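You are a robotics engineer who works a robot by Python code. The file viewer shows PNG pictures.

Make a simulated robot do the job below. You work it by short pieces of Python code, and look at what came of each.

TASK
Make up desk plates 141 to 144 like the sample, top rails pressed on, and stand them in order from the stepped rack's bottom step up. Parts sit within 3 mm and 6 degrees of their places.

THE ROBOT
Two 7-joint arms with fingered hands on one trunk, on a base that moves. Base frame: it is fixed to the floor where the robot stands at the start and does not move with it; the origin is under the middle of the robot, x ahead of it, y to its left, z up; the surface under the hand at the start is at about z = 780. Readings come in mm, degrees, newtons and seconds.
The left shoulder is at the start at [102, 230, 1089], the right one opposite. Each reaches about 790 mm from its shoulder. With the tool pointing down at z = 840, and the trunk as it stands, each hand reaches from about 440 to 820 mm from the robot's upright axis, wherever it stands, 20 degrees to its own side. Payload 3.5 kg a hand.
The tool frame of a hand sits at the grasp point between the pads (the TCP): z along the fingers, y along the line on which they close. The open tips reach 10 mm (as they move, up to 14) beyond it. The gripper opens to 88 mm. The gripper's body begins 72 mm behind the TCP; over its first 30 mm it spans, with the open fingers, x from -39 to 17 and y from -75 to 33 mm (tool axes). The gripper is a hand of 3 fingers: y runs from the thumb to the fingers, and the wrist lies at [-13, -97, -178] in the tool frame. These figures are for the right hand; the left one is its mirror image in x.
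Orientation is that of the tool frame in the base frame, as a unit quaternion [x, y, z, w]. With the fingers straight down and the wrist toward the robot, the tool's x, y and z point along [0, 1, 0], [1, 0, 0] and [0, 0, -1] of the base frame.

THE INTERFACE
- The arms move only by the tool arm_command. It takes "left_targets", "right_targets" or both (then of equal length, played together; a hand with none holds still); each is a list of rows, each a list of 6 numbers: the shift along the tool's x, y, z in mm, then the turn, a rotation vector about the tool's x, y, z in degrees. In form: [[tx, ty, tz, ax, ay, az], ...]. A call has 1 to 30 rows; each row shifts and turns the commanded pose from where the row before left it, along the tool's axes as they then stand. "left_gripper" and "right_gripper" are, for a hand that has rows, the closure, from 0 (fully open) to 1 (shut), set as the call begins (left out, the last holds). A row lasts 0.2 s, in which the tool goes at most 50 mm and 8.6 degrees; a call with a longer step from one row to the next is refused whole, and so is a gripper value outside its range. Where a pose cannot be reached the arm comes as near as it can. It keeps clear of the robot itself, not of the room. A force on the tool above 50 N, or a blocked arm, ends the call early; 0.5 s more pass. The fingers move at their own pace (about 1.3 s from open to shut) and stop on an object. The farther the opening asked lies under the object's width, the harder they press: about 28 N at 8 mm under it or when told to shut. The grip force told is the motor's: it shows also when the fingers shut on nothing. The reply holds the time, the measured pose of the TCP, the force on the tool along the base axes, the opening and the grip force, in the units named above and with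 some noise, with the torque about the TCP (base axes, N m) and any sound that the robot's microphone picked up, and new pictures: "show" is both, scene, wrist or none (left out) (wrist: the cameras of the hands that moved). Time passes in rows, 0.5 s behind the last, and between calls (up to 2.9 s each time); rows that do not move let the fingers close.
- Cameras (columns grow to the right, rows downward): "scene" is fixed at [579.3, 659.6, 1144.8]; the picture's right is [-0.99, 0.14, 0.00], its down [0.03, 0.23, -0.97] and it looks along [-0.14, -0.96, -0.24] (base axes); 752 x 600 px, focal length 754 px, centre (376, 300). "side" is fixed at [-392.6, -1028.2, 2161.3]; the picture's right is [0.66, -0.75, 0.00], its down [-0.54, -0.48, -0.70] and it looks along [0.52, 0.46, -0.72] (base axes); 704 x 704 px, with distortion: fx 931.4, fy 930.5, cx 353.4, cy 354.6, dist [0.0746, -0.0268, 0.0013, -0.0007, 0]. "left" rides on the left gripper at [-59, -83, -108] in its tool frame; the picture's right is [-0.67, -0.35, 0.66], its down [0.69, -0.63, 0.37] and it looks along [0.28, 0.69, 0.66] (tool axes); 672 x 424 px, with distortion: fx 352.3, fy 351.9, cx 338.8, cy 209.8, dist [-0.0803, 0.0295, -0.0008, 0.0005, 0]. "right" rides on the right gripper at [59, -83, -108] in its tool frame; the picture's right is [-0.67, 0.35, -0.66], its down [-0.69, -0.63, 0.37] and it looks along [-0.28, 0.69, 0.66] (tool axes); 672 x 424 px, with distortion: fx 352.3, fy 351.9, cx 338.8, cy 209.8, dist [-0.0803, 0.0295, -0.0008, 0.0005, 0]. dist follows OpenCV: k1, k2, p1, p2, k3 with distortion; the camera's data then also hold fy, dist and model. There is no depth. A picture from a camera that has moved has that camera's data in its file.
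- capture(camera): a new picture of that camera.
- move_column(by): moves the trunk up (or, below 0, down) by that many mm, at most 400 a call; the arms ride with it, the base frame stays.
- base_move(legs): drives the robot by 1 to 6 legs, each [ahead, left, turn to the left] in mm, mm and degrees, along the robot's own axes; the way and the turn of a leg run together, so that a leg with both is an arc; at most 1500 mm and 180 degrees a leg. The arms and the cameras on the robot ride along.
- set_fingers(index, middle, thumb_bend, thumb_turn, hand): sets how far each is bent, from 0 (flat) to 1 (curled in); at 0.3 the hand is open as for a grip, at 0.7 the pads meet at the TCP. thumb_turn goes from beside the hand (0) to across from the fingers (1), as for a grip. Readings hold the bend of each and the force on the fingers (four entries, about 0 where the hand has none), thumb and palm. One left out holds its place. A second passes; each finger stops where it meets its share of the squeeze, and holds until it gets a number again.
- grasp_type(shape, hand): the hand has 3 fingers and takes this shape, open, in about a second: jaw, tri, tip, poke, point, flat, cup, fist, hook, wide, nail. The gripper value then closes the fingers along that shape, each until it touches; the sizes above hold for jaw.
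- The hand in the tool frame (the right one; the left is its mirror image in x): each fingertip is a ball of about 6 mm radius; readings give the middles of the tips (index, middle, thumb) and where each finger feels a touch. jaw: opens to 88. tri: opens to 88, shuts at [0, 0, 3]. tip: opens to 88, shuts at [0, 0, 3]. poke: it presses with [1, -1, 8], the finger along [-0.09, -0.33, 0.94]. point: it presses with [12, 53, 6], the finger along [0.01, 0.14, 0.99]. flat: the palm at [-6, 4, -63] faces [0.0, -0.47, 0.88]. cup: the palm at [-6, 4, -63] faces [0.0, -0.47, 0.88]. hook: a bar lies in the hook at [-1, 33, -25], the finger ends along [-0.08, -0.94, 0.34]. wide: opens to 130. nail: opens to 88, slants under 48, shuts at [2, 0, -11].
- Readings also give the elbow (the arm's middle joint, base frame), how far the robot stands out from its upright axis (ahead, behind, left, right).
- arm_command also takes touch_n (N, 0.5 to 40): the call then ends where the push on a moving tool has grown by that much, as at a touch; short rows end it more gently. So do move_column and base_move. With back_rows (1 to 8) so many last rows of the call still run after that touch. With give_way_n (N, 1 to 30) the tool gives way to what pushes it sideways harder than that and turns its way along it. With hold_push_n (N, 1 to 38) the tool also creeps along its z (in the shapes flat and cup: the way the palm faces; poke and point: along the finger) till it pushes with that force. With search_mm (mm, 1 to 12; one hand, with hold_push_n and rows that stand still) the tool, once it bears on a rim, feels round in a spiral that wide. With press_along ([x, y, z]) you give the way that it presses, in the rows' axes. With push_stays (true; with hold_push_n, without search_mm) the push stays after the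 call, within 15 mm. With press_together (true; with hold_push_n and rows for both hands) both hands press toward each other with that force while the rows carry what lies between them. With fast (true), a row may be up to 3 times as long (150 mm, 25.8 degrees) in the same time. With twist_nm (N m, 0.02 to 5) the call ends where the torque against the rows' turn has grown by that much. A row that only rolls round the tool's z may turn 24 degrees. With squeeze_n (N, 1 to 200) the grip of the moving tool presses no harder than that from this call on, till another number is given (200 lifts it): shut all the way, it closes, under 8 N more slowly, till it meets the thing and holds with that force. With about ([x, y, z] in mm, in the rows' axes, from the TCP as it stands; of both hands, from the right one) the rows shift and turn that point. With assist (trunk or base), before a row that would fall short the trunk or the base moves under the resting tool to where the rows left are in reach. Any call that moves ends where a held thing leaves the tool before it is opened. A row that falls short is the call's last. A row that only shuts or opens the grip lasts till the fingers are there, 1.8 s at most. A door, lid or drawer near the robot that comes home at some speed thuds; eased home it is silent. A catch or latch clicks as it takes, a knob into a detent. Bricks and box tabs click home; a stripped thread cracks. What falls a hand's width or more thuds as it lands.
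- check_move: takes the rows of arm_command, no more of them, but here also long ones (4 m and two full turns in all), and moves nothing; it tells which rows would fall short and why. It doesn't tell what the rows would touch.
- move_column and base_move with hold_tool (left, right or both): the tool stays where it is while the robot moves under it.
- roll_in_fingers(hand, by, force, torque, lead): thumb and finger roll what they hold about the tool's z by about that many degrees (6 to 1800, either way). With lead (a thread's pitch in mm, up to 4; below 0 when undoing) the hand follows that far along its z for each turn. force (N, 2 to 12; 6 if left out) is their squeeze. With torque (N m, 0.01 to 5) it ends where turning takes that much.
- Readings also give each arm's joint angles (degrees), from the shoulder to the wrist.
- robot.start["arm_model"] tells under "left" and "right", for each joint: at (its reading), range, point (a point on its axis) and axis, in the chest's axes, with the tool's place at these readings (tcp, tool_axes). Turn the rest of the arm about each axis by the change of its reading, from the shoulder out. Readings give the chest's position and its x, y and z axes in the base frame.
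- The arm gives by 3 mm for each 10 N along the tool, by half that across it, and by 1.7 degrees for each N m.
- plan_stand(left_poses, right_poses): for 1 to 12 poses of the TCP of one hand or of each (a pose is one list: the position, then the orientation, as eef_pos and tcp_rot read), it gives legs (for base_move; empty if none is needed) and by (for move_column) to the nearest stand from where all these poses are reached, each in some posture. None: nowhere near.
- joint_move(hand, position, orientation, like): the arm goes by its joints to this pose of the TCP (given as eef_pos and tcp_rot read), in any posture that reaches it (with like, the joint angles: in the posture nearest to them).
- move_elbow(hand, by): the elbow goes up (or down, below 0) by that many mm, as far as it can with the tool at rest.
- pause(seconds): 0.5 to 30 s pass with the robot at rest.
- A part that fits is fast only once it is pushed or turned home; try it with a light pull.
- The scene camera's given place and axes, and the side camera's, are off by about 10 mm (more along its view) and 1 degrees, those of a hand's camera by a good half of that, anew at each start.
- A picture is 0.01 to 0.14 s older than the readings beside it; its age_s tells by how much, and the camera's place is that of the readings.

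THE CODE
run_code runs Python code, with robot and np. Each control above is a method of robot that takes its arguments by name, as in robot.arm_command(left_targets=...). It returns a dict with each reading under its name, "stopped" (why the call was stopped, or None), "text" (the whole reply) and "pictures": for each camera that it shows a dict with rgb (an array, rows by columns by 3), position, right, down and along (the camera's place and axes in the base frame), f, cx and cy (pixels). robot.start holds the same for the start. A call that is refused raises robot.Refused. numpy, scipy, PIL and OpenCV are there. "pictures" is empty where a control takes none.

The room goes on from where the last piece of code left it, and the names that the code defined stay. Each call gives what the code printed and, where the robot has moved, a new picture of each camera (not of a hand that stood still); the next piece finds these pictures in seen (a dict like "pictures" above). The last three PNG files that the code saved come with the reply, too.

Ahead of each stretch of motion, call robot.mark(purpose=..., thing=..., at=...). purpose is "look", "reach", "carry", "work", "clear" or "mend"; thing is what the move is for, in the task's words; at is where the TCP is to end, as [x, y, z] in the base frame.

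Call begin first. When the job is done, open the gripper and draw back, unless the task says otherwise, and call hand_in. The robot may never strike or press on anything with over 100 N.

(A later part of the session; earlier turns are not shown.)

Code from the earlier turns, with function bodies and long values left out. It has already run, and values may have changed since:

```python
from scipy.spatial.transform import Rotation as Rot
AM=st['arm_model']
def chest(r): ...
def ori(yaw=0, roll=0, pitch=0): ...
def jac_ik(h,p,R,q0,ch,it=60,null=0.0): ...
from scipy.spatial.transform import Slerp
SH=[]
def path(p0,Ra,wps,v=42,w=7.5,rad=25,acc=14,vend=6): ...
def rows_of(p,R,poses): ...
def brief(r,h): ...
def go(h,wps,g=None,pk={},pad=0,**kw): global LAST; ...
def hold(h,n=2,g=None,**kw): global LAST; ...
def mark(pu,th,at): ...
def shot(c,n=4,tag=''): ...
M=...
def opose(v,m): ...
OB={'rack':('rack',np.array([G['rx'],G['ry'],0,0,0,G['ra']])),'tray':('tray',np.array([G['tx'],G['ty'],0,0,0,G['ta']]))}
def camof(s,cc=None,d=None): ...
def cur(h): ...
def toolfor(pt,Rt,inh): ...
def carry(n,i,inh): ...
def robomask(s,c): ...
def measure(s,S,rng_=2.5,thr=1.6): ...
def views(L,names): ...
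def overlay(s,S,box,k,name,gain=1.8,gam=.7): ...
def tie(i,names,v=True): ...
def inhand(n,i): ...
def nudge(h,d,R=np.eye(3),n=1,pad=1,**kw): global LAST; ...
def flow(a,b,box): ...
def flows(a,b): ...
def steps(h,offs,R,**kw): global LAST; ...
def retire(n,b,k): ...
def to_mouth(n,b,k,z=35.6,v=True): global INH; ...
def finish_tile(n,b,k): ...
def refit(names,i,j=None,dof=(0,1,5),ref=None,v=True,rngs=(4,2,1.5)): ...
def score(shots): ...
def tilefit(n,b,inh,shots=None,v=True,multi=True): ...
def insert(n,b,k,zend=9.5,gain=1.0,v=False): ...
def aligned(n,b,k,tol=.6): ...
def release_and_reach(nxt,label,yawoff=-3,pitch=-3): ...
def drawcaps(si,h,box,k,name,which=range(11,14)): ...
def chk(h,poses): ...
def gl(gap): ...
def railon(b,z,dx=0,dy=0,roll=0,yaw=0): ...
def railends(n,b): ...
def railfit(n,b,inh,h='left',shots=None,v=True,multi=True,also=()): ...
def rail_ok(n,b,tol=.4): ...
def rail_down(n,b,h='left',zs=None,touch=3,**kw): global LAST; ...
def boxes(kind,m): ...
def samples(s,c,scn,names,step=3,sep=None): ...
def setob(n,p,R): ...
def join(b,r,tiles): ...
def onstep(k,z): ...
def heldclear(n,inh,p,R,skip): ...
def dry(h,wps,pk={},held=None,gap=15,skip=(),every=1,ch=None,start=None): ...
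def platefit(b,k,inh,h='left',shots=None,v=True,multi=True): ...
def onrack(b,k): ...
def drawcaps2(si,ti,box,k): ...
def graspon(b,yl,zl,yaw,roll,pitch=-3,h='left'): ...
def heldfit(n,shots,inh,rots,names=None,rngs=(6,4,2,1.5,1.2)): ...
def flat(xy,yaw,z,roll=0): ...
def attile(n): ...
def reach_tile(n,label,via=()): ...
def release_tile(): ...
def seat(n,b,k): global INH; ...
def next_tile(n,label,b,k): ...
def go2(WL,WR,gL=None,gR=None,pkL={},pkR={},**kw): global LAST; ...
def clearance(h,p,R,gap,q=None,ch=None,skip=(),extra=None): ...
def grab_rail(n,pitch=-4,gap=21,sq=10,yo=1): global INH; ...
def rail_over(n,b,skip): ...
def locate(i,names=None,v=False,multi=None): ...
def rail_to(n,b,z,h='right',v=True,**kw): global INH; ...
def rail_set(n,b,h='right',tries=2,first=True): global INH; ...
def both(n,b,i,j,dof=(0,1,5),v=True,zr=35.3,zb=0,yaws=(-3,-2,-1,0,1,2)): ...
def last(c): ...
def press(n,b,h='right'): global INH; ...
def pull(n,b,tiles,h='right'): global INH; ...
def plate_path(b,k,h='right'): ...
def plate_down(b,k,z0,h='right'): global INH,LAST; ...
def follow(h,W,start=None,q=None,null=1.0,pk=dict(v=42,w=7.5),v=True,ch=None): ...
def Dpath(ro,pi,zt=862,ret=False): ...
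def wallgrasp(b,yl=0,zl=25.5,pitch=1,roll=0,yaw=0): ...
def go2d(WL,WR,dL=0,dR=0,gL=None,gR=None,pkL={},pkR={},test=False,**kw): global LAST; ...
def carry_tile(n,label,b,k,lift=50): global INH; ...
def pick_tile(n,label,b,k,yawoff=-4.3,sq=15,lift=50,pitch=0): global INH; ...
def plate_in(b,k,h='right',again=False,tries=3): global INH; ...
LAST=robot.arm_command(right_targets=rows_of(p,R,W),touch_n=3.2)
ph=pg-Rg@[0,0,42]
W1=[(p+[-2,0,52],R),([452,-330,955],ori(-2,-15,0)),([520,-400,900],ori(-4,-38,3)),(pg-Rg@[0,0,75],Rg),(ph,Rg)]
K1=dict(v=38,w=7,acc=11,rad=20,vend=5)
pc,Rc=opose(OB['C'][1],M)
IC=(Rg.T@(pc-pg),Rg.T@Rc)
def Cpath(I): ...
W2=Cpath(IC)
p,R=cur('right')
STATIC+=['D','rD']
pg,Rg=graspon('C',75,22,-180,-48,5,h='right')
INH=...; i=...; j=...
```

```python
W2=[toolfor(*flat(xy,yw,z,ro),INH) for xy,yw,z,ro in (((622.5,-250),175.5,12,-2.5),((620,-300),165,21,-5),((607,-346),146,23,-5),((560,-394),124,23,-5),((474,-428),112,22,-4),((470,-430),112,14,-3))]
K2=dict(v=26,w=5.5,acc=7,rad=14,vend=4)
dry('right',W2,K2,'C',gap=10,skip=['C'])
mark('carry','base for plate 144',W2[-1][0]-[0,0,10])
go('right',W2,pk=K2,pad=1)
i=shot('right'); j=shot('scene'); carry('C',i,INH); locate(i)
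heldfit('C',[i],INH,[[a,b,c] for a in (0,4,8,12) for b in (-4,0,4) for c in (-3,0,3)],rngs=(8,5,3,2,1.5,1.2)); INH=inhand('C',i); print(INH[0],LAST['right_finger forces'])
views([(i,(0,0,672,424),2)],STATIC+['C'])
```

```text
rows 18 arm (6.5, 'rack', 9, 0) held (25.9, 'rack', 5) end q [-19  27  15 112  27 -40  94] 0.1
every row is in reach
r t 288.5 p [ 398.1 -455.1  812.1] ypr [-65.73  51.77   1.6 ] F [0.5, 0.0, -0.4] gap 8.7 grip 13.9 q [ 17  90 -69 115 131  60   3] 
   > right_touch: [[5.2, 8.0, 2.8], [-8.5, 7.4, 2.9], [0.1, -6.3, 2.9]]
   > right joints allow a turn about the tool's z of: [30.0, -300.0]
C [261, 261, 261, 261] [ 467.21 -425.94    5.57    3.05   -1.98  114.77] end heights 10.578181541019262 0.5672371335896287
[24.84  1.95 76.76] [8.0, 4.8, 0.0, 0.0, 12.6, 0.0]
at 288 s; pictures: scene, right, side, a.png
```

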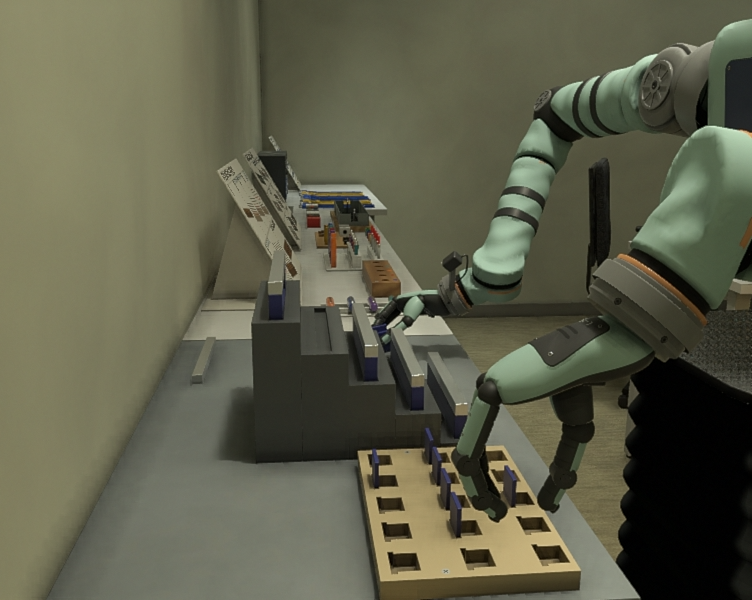

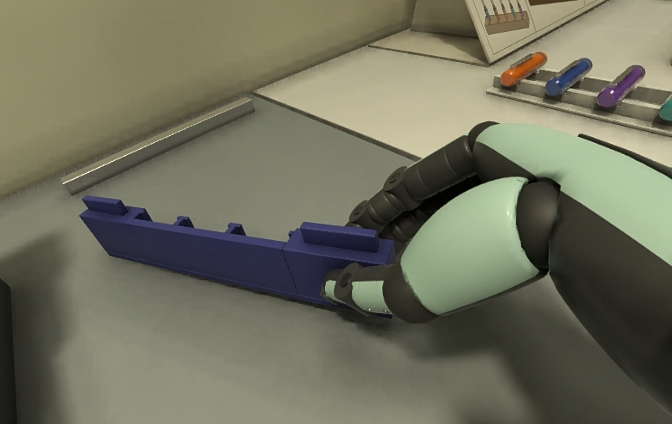

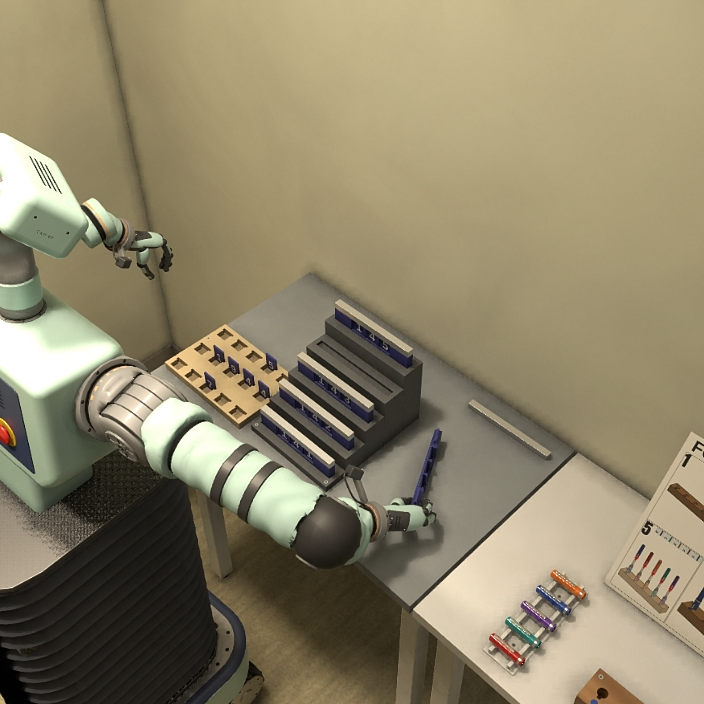

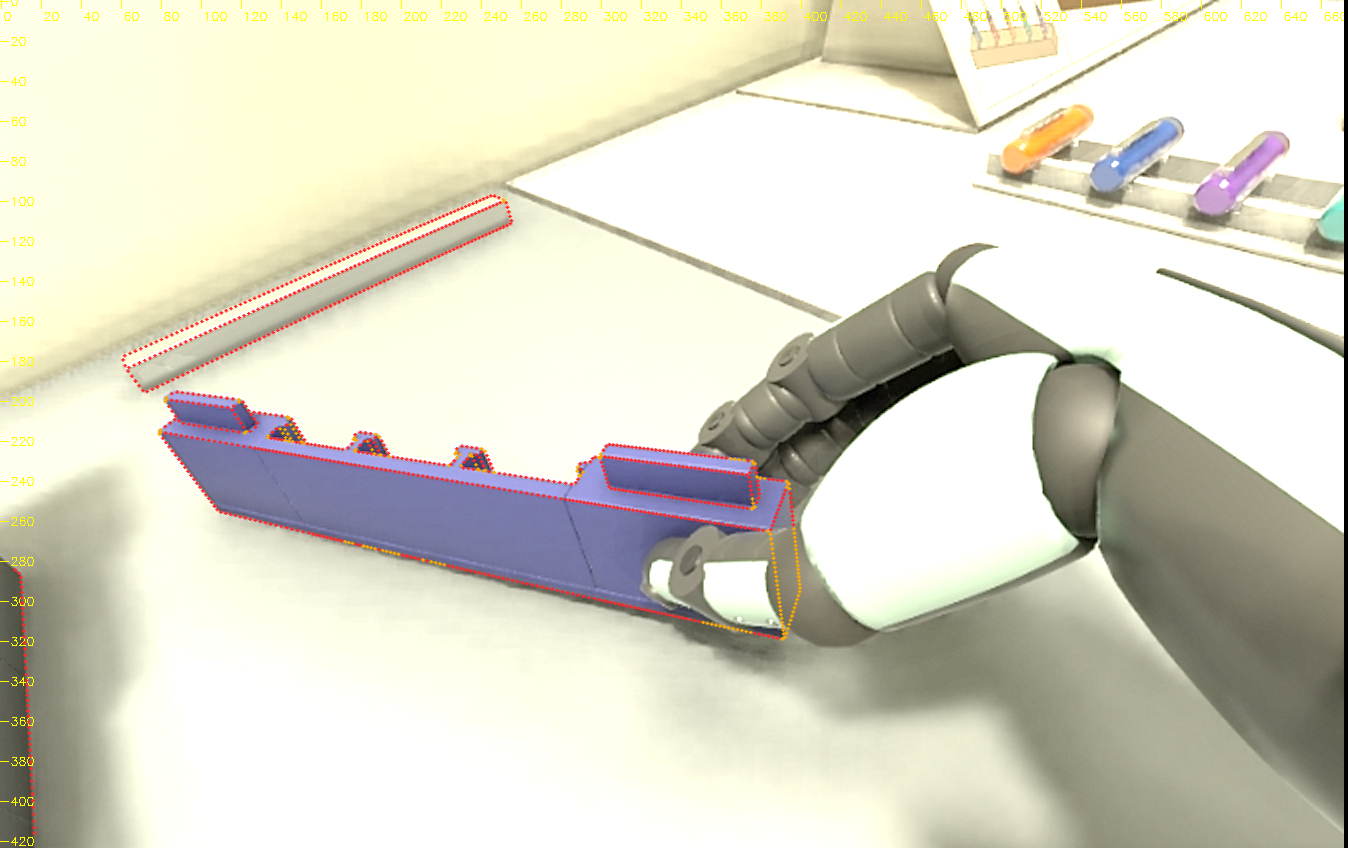

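```python
p,R=cur('right'); pt,Rt=opose(OB['C'][1],M); W=[]; xy=(467,-426); yw=114.8
pe,Re=flat(xy,yw,1.2,.5)
for s in (.25,.5,.75,1): W.append(toolfor(pt+(pe-pt)*s,Slerp([0,1],Rot.from_matrix([Rt,Re]))(s).as_matrix(),INH))
for z in (.3,-.6,-1.5,-2.4,-3.3): W.append(toolfor(*flat(xy,yw,z),INH))
LAST=robot.arm_command(right_targets=rows_of(p,R,W),touch_n=2.0); brief(LAST,'right')
i=shot('right'); carry('C',i,INH); locate(i)
heldfit('C',[i],INH,[[a,b,c] for a in (-1,1) for b in (-3,0,3) for c in (-2,0,2)],rngs=(8,5,3,2,1.5,1.2)); INH=inhand('C',i)
views([(i,(0,100,500,400),2)],STATIC+['C'])
p,R=cur('right'); pg,Rg=wallgrasp('C'); y0=OB['C'][1][5]
WA=[(p-R@[0,0,35],R),([420,-450,865],ori(-35,-20,0)),([445,-440,870],ori(40,0,0)),(pg+[0,0,42],Rg),(pg,Rg)]
WB=[(pg+[0,0,36],Rg),([430,-410,890],ori(85,0,1)),([408,-360,965],ori(50,0,1)),([405,-200,972],ori(14,0,1)),([440,0,960],ori(8,0,1)),([540,32,885],ori(7,0,1)),([555,35,808],ori(7,0,1))]
print(chk('right',WA)); print(chk('right',WA+WB)); print(follow('right',WA+WB,null=.5))
```

```text
r t 290.4 p [ 395.3 -456.8  802.7] ypr [-63.16  55.03  -1.49] F [-0.3, 0.1, -0.6] gap 8.7 grip 14.3 q [ 14  87 -68 112 124  63   6] STOP:stopped in row 7 (right hand): the force on the tool changed by as much as was asked; the commanded pose now lies on the row's line, as far along as the tool got
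   > right_touch: [[4.1, 7.7, 2.5], [-9.7, 8.2, 3.3], [0.9, -5.8, 2.6]]
   > right joints allow a turn about the tool's z of: [30.0, -270.0]
   > stopped in row 7 (right hand): the force on the tool changed by as much as was asked; the commanded pose now lies on the row's line, as far along as the tool got
C [284, 284, 284, 284] [ 466.32 -426.85    0.73    0.08   -0.24  115.07] end heights 0.8730573274968947 0.5965102280043766
right hand would fall short: row 2 (row 2: joint 3, 5 at its end (1 is at the shoulder); short by 4.0 mm and 2.0 degrees; another posture of the arm reaches the last pose; with assist the robot looks for a place from which the rows are in reach)
right hand would fall short: row 2 (row 2: joint 3, 5 at its end (1 is at the shoulder); short by 4.0 mm and 2.0 degrees; another posture of the arm reaches the last pose; with assist the robot looks for a place from which the rows are in reach)
0 [ 386. -463.  811.] [-63.  55.  -1.] [ 13.  89. -68. 113. 123.  62.   8.] 0.0 elbow [  81. -538. 1142.]
3 [ 388. -463.  838.] [-52.  42.  -3.] [ 19.  98. -69. 118. 136.  48.  -3.] 0.0 elbow [  84. -538. 1194.]
6 [ 413. -453.  859.] [-39.  25.  -1.] [  86.  100. -130.  117.  162.   34.  -28.] 0.1 elbow [ 128. -523. 1247.]
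9 [ 425. -448.  866.] [-19.  16.  -2.] [ 101.   97. -144.  111.  163.   20.  -38.] 0.0 elbow [ 145. -515. 1262.]
12 [ 432. -445.  867.] [ 3. 10. -3.] [  90.   98. -129.  106.  141.    2.  -29.] 0.0 elbow [ 141. -519. 1251.]
15 [ 440. -442.  869.] [24.  4. -2.] [ 56.  98. -86.  99. 141. -19. -40.] 0.0 elbow [ 129. -528. 1218.]
18 [ 446. -439.  868.] [46. -0.  0.] [ 45.  92. -67.  91. 145. -41. -54.] 0.0 elbow [ 139. -528. 1189.]
21 [ 452. -434.  862.] [68. -0.  0.] [ 37.  81. -48.  78. 146. -69. -62.] 0.0 elbow [ 157. -519. 1137.]
24 [ 458. -429.  856.] [91. -0.  1.] [ 39.  69. -38.  66. 145. -98. -67.] 0.0 elbow [ 191. -495. 1094.]
27 [ 463. -424.  847.] [113.  -0.   1.] [  46.   59.  -34.   54.  144. -123.  -73.] 0.0 elbow [ 231. -461. 1072.]
30 [ 456. -420.  854.] [108.   0.   1.] [  41.   60.  -28.   60.  143. -121.  -67.] 0.0 elbow [ 214. -470. 1066.]
33 [ 431. -410.  889.] [86.  0.  1.] [  26.   69.  -16.   82.  138. -102.  -50.] 0.0 elbow [ 150. -506. 1076.]
36 [ 416. -379.  936.] [63.  0.  1.] [ 14.  77.  -7. 102. 128. -82. -27.] 0.0 elbow [ 105. -528. 1105.]
39 [ 407. -320.  967.] [41.  0.  1.] [ 12.  85.  -7. 122. 106. -65.  11.] 0.0 elbow [  96. -535. 1143.]
42 [ 405. -220.  971.] [19.  0.  1.] [ 36.  72. -28. 137.  81. -90.  74.] 0.0 elbow [ 175. -505. 1103.]
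45 [ 422. -102.  966.] [11.  0.  1.] [  56.   47.  -47.  131.   80. -118.  107.] 0.0 elbow [ 283. -403. 1062.]
48 [457.   5. 947.] [8. 0. 1.] [  67.   28.  -58.  112.   74. -119.  114.] 0.0 elbow [ 332. -298. 1062.]
51 [543.  33. 866.] [7. 0. 1.] [ 66.  19. -61.  82.  56. -92.  93.] 0.0 elbow [ 329. -251. 1043.]
54 [555.  35. 808.] [7. 0. 1.] [ 64.  15. -65.  71.  49. -80.  88.] 0.0 elbow [ 320. -235. 1026.]
(np.float64(1.0), np.float64(4.468612359029846), array([ 64.04,  14.97, -65.15,  71.39,  48.52, -80.11,  88.44]))
at 290 s; pictures: scene, right, side, a.png
```

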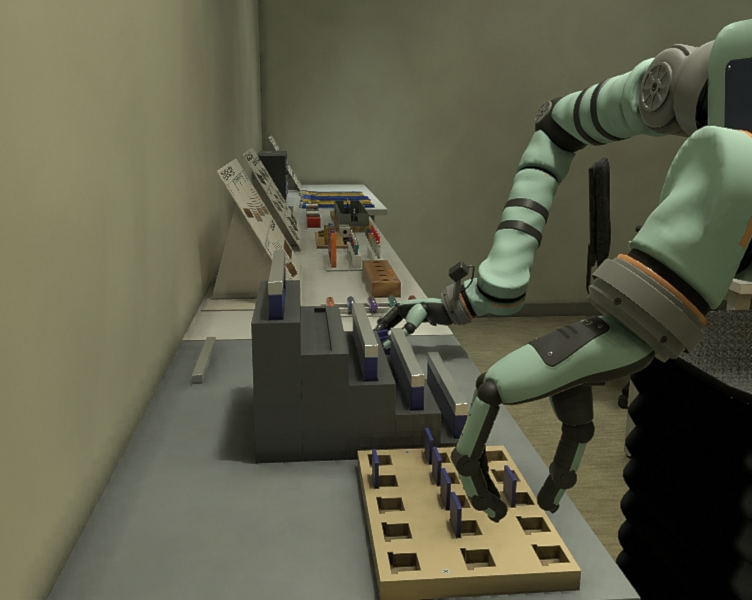

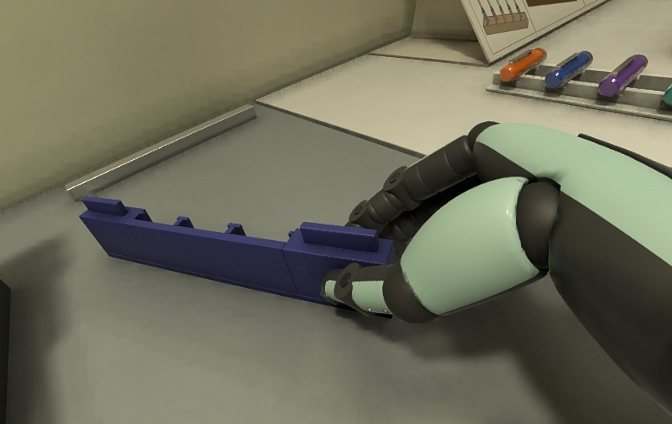

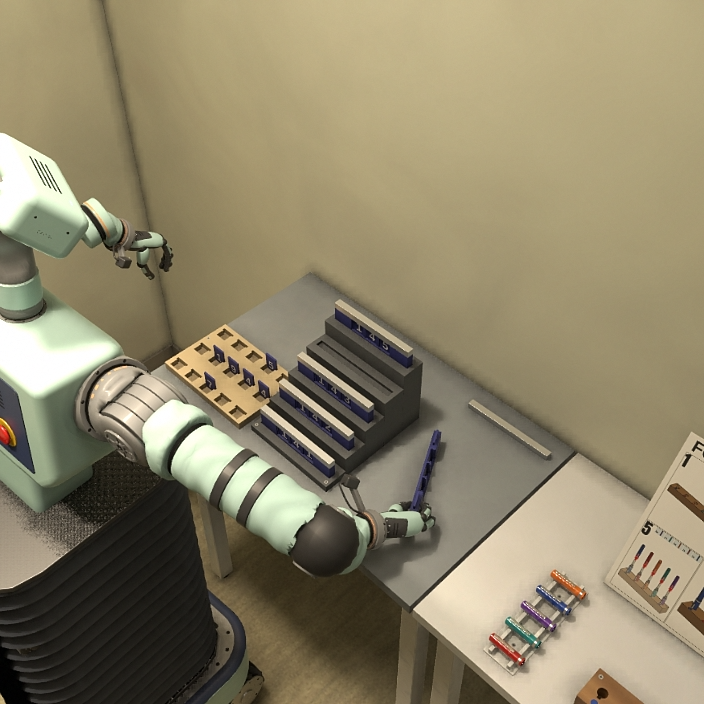

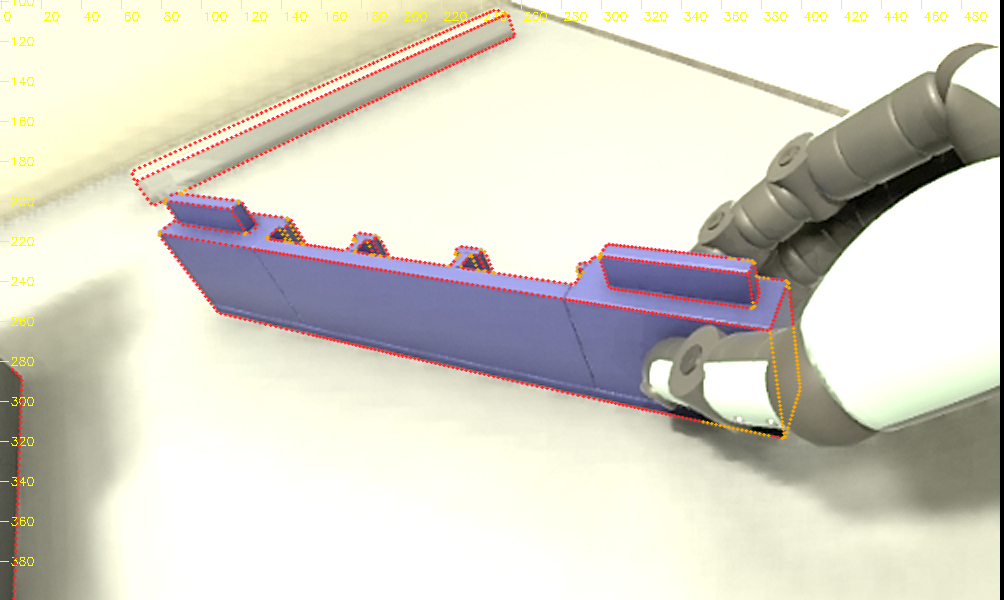

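```python
OB['C'][1][2:5]=0; pg,Rg=wallgrasp('C')
def follow2(h,W,pk,null=.3):
    p,R=cur(h) if follow2.st is None else follow2.st; q=np.array(LAST[h+'_joint angles'],float); rg=np.array(AM[h]['range']); ch=chest(LAST); worst=1e9; em=0; mx=0; tot=0
    for a,b in path(p,R,[(np.array(a,float),b) for a,b in W],**pk):
        q2,e=jac_ik(h,a,b,q,ch,it=10,null=null); mx=max(mx,abs(q2-q).max()); tot+=abs(q2-q).sum(); q=q2
        worst=min(worst,np.minimum(q-rg[:,0],rg[:,1]-q).min()); em=max(em,e)
    return round(worst,1),round(em,1),round(mx,1),round(tot),q.round()
follow2.st=(p,R); KA=dict(v=36,w=8,acc=10,rad=16,vend=5); res=[]
for r1 in (-50,-35,-20):
    for p1 in (-20,0,15):
        for r2 in (-35,-15,0):
            for p2 in (-10,0,12):
                WA=[(p-R@[0,0,25]+[0,0,18],R),([410,-462,860],ori(-25,r1,p1)),([440,-445,868],ori(35,r2,p2)),(pg+[0,0,42],Rg)]
                res.append((follow2('right',WA,KA),r1,p1,r2,p2))
res.sort(key=lambda x:(x[0][1]>1,x[0][2]-0.3*min(x[0][0],20)))
for x in res[:10]: print(x)
```

```text
((np.float64(18.0), np.float64(0.0), np.float64(9.8), 529, array([  47.,   59.,  -35.,   54.,  145., -124.,  -74.])), -20, -20, 0, 0)
((np.float64(17.9), np.float64(0.0), np.float64(12.0), 548, array([  46.,   58.,  -32.,   54.,  144., -126.,  -73.])), -20, -20, -15, 12)
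((np.float64(28.2), np.float64(0.0), np.float64(14.0), 638, array([ 72.,  68., -96.,  54., -67.,  98.,  21.])), -50, -20, 0, -10)
((np.float64(28.1), np.float64(0.0), np.float64(14.7), 627, array([ 69.,  68., -91.,  54., -71.,  99.,  22.])), -50, -20, -15, -10)
((np.float64(19.4), np.float64(0.0), np.float64(17.4), 567, array([  46.,   58.,  -33.,   54.,  144., -126.,  -73.])), -35, -20, 0, 12)
((np.float64(28.1), np.float64(0.0), np.float64(17.7), 642, array([ 68.,  68., -88.,  54., -73., 100.,  22.])), -50, -20, -35, -10)
((np.float64(28.2), np.float64(0.0), np.float64(17.7), 673, array([ 70.,  68., -92.,  54., -70.,  99.,  22.])), -50, -20, -15, 0)
((np.float64(28.1), np.float64(0.0), np.float64(17.9), 740, array([ 73.,  68., -99.,  54., -65.,  97.,  21.])), -50, -20, 0, 0)
((np.float64(28.2), np.float64(0.0), np.float64(19.4), 663, array([ 68.,  68., -89.,  54., -73., 100.,  22.])), -50, -20, -35, 0)
((np.float64(28.2), np.float64(0.0), np.float64(20.7), 691, array([ 69.,  68., -89.,  54., -72., 100.,  22.])), -50, -20, -35, 12)
at 290 s; pictures: none, as the robot has not moved
```

```python
WA=[(p-R@[0,0,25]+[0,0,18],R),([410,-462,862],ori(-25,-20,-20)),([440,-445,868],ori(35,0,0)),(pg+[0,0,42],Rg)]
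dry('right',WA,KA,gap=24); dry('right',WA,KA,gap=24,skip=['C'])
txt=chk('right',WA+[(pg,Rg)]+WB); print(txt)
for a,b in path(p,R,WA,**KA)[:9]: print(a.round(),clearance('right',a,b,24)[0])
```

```text
rows 29 arm (2.8, 'C', 0, 0) held (1000000000.0,) end q [  57   66  -64   54  157 -109  -87] 0.0
every row is in reach
rows 29 arm (57.8, 'rack', 5, 28) held (1000000000.0,) end q [  57   66  -64   54  157 -109  -87] 0.0
every row is in reach
every row is in reach
[ 391. -461.  811.] [(2.8, 'C', 0), (16.9, 'table', 4), (120.1, 'rack', 9)]
[ 382. -465.  827.] [(4.8, 'C', 4), (32.8, 'table', 4), (125.2, 'rack', 9)]
[ 381. -466.  838.] [(12.9, 'C', 4), (44.6, 'table', 4), (128.6, 'rack', 9)]
[ 386. -466.  843.] [(16.0, 'C', 8), (50.8, 'table', 4), (128.8, 'rack', 9)]
[ 392. -465.  847.] [(17.5, 'C', 8), (56.4, 'table', 8), (129.4, 'rack', 9)]
[ 397. -464.  852.] [(19.6, 'C', 8), (59.8, 'table', 8), (130.5, 'rack', 9)]
[ 403. -463.  856.] [(22.3, 'C', 8), (63.5, 'table', 8), (131.5, 'rB', 12)]
[ 409. -462.  861.] [(25.5, 'C', 8), (67.3, 'table', 8), (127.6, 'rB', 12)]
[ 413. -461.  863.] [(27.0, 'C', 8), (69.0, 'table', 8), (130.7, 'rB', 12)]
at 290 s; pictures: scene, side
```

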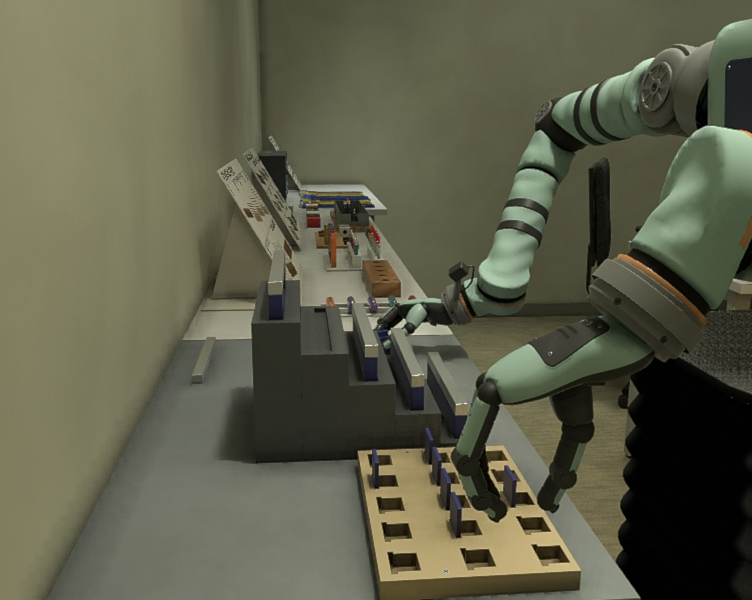

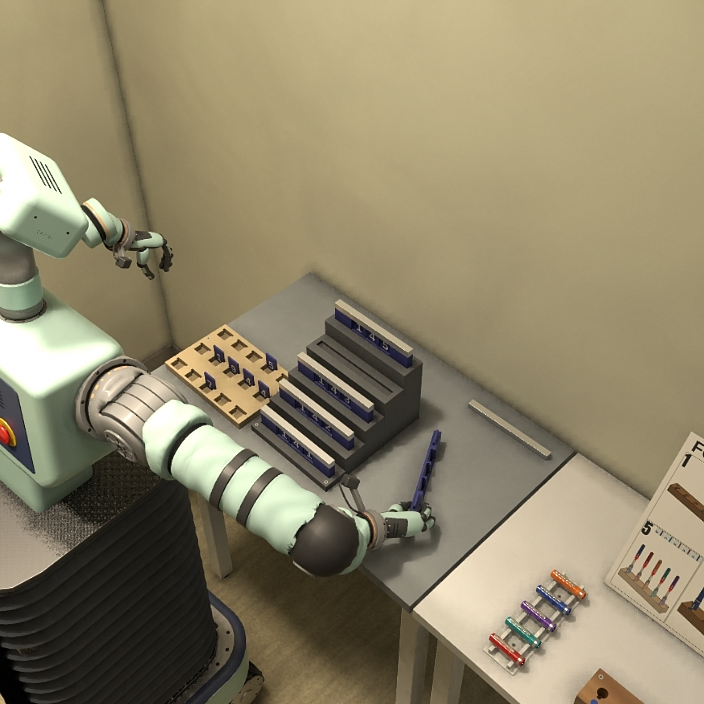

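```python
WA[0]=(p-R@[0,0,25]+[0,0,28],R); WA[1]=([410,-462,868],WA[1][1])
mark('clear','base for plate 144',WA[0][0])
hold('right',1,g=gl(26))
mark('reach','base for plate 144',pg)
go('right',WA,pk=KA,pad=1)
STATIC.append('C')
i=shot('right'); j=shot('scene'); locate(i,v=True); print(OB['C'][1]); refit(['C'],i,rngs=(6,4,2,1.5))
views([(i,(0,0,672,424),2)],STATIC)
```

```text
r t 291.7 p [ 395.3 -456.8  802.8] ypr [-63.31  54.87  -1.51] F [0.7, 0.4, 0.1] gap 24.4 grip 0.0 q [ 14  87 -68 112 124  63   6] 
   > left_mean force: [-0.23, -0.13, 0.2]
   > right_mean force: [-0.23, -0.1, 0.14]
   > right joints allow a turn about the tool's z of: [30.0, -270.0]
r t 297.8 p [ 463.8 -422.6  849.3] ypr [114.71  -0.31   1.24] F [-0.8, -0.2, -0.6] gap 24.3 grip 0.0 q [  55   66  -59   57  155 -109  -84] 
   > right joints allow a turn about the tool's z of: [80.0, -140.0]
locate 205 [656, 655, 655, 269, 198] [-0.94 -2.68 -1.92  0.38 -0.15 -0.22]
[ 466.32 -426.85    0.      0.      0.    115.07]
C [ 466.93 -426.68    0.      0.      0.    115.18]
at 298 s; pictures: scene, right, side, a.png
```

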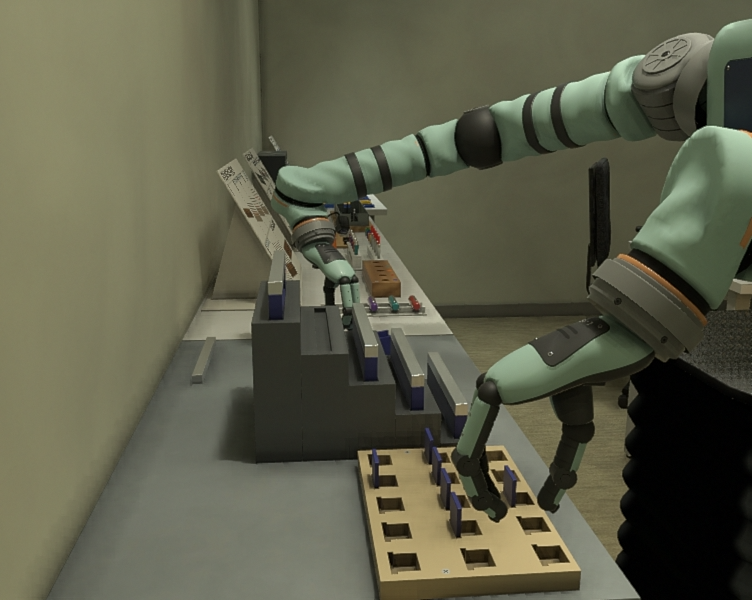

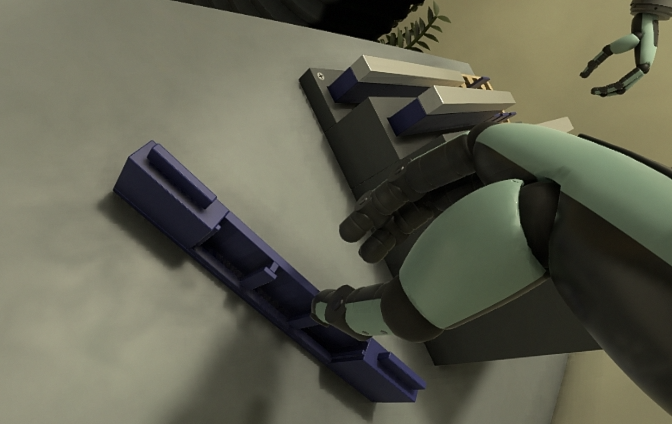

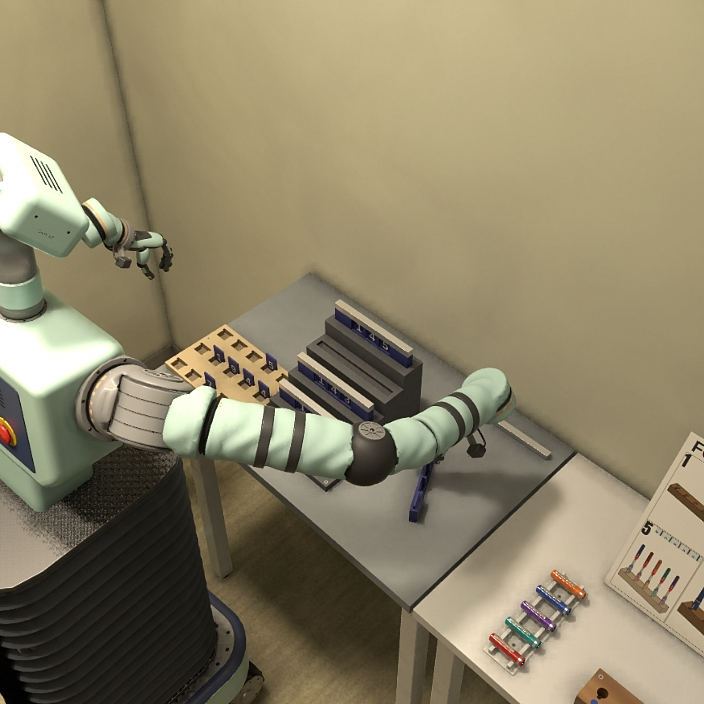

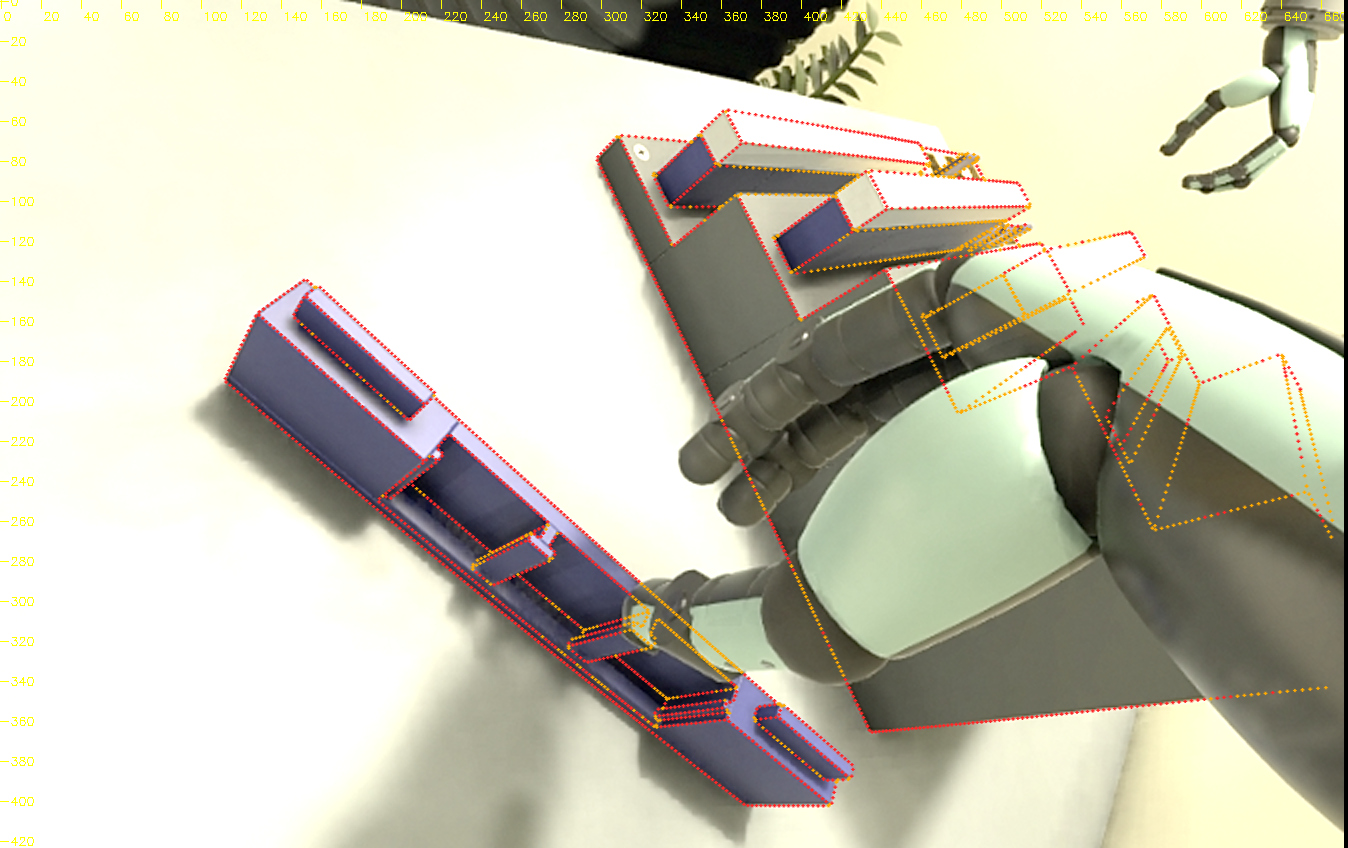

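```python
pg,Rg=wallgrasp('C'); pg=pg+Rg@[0,1.6,0]
go('right',[(pg+[0,0,18],Rg),(pg,Rg)],pk=dict(v=10,acc=5,vend=3,rad=3))
hold('right',1,g=1.0,squeeze_n=10); print(LAST['right_fingertips'],LAST['right_finger forces'])
STATIC.remove('C'); i=shot('right'); locate(i); INH=inhand('C',i)
heldfit('C',[i],INH,[[0,0,c] for c in (-3,-1.5,0,1.5,3)]); INH=inhand('C',i); print(INH[0])
p,R=cur('right'); pa,Ra=toolfor(*flat((552,31),7,12),INH)
W2=[(p+[0,0,40],R),([430,-425,900],ori(82,0,1)),([402,-385,955],ori(45,0,1)),([400,-200,962],ori(12,0,1)),([430,10,950],ori(8,0,1)),([540,34,885],Ra),(pa+[0,0,25],Ra),(pa,Ra)]
K=dict(v=36,w=7.5,acc=8,rad=20,vend=4)
dry('right',W2,K,'C',gap=4,skip=['C']); print(chk('right',W2))
print([ (int(heldclear('C',INH,a,b,['C'])[0])) for a,b in path(p,R,W2,**K)])
views([(i,(52,60,502,424),2)],STATIC+['C'])
```

```text
r t 299.3 p [ 462.2 -419.3  808.3] ypr [115.29   0.59   1.04] F [0.0, 0.4, -0.4] gap 24.3 grip 0.1 q [  53   61  -59   51  151 -108  -89] 
   > right joints allow a turn about the tool's z of: [80.0, -140.0]
r t 301.0 p [ 462.1 -419.2  808.2] ypr [115.29   0.61   1.15] F [0.6, -0.4, -0.6] gap 0.2 grip 10.1 q [  53   61  -59   51  151 -108  -88] 
   > left_mean force: [-0.07, 0.03, -0.07]
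   > right_mean force: [0.07, 0.07, 0.19]
   > right_touch: [[5.6, 1.6, 4.1], [-8.2, 2.2, 3.4], [-0.2, -2.2, 3.2]]
   > right joints allow a turn about the tool's z of: [80.0, -140.0]
[[5.6, 6.1, 2.8], [-8.5, 5.7, 3.2], [0.1, -7.4, 1.7]] [6.2, 3.7, 0.0, 0.0, 9.8, 0.1]
C [449, 449, 253, 224] [ 467.29 -426.29    0.92   -0.26    4.6   115.58] end heights 0.4839696451539339 1.35231150892821
[-1.77 -5.5  27.7 ]
rows 32 arm (44.4, 'tray', 9, 31) held (24.8, 'rD', 22) end q [ 69  20 -75  77  48 -77  99] 0.1
every row is in reach
every row is in reach
[55, 55, 58, 67, 80, 93, 106, 104, 97, 87, 80, 77, 70, 58, 44, 36, 34, 37, 35, 33, 30, 27, 24, 32, 34, 35, 43, 49, 46, 41, 40, 40]
at 301 s; pictures: scene, right, side, a.png
```

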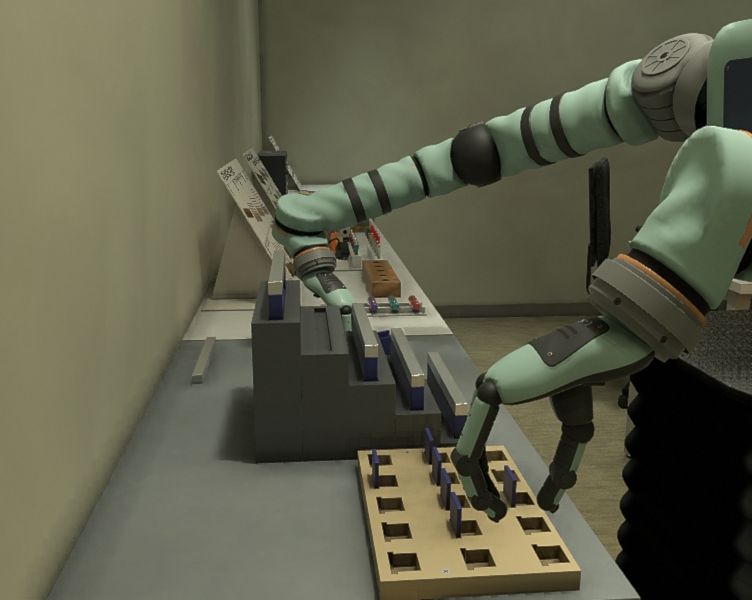

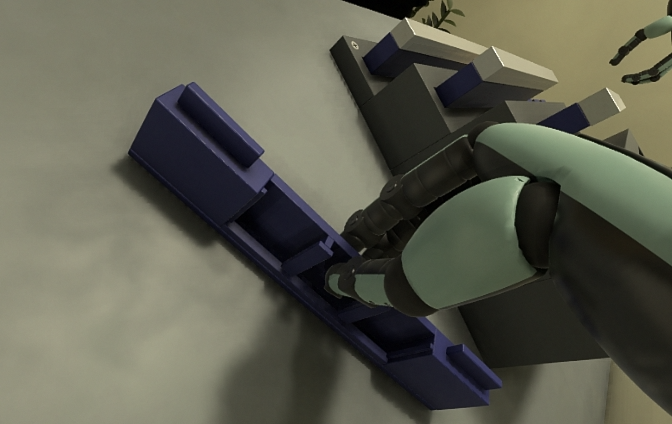

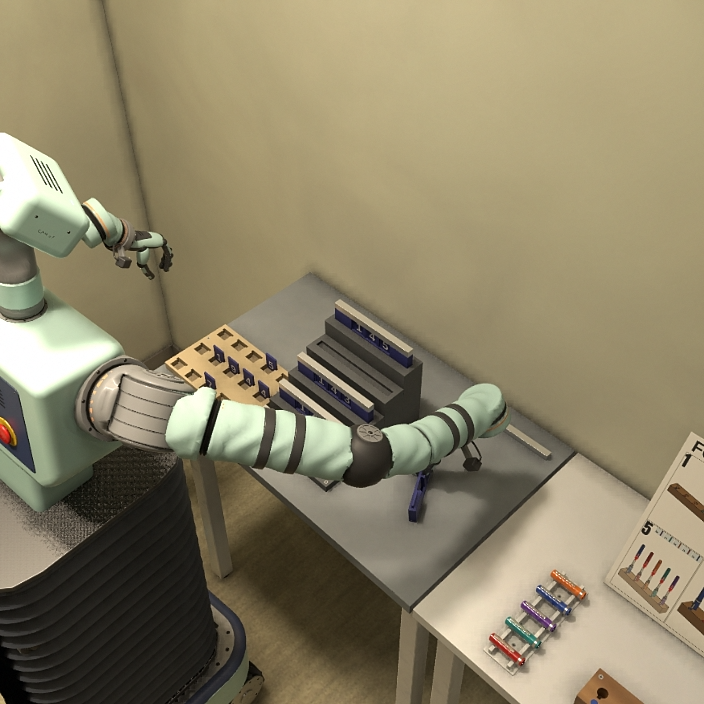

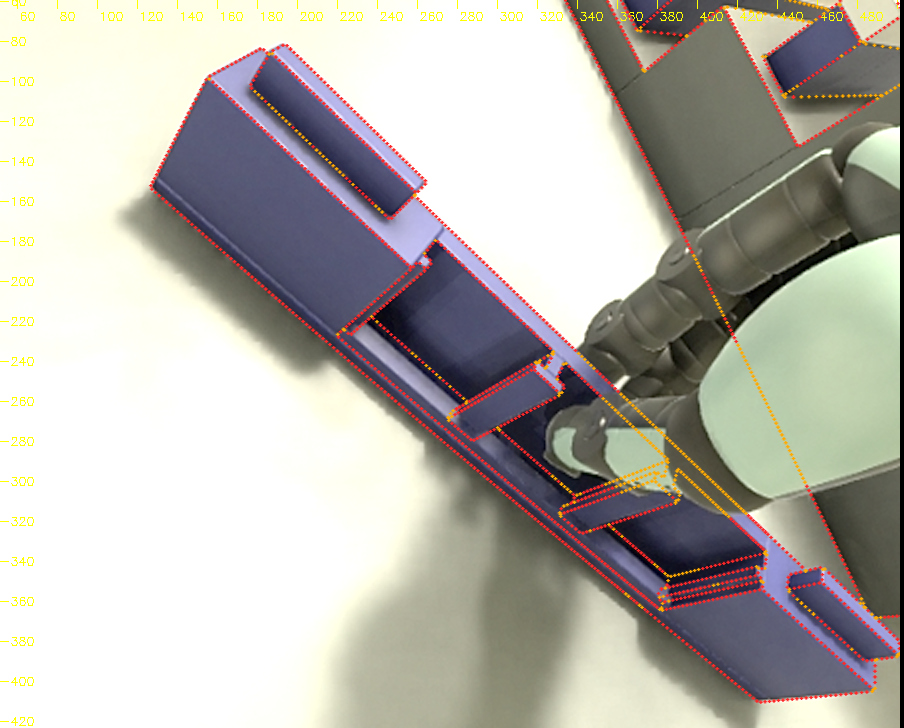

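```python
mark('carry','base for plate 144',pa-[0,0,12])
go('right',W2,pk=K,pad=1)
i=shot('right'); j=shot('scene'); carry('C',i,INH); locate(i)
heldfit('C',[i],INH,[[a,b,c] for a in (-3,0,3) for b in (-5,0,5) for c in (-3,0,3)],rngs=(8,5,3,2,1.5,1.2)); INH=inhand('C',i); print(INH[0])
u,w=camof(SH[j]).proj(np.array([552,30,800.])).astype(int)
views([(i,(52,60,502,424),2),(j,(u-50,w-80,u+50,w+75),4.5)],STATIC+['C'])
```

```text
r t 308.9 p [553.1  35.1 820.7] ypr [ 7.08  0.76 -3.46] F [0.0, 0.1, 0.2] gap 0.1 grip 9.8 q [ 69  20 -75  79  48 -78  99] 
   > right_touch: [[4.7, 3.1, 2.7], [-10.0, 2.5, 2.9], [0.2, -2.9, 3.6]]
   > right joints allow a turn about the tool's z of: [70.0, -50.0]
C [460, 460, 460, 460] [549.1   34.83  12.88   1.32  -0.27   7.14] end heights 15.044715410850813 10.723530061704878
[-1.34 -5.72 28.47]
at 309 s; pictures: scene, right, side, a.png
```

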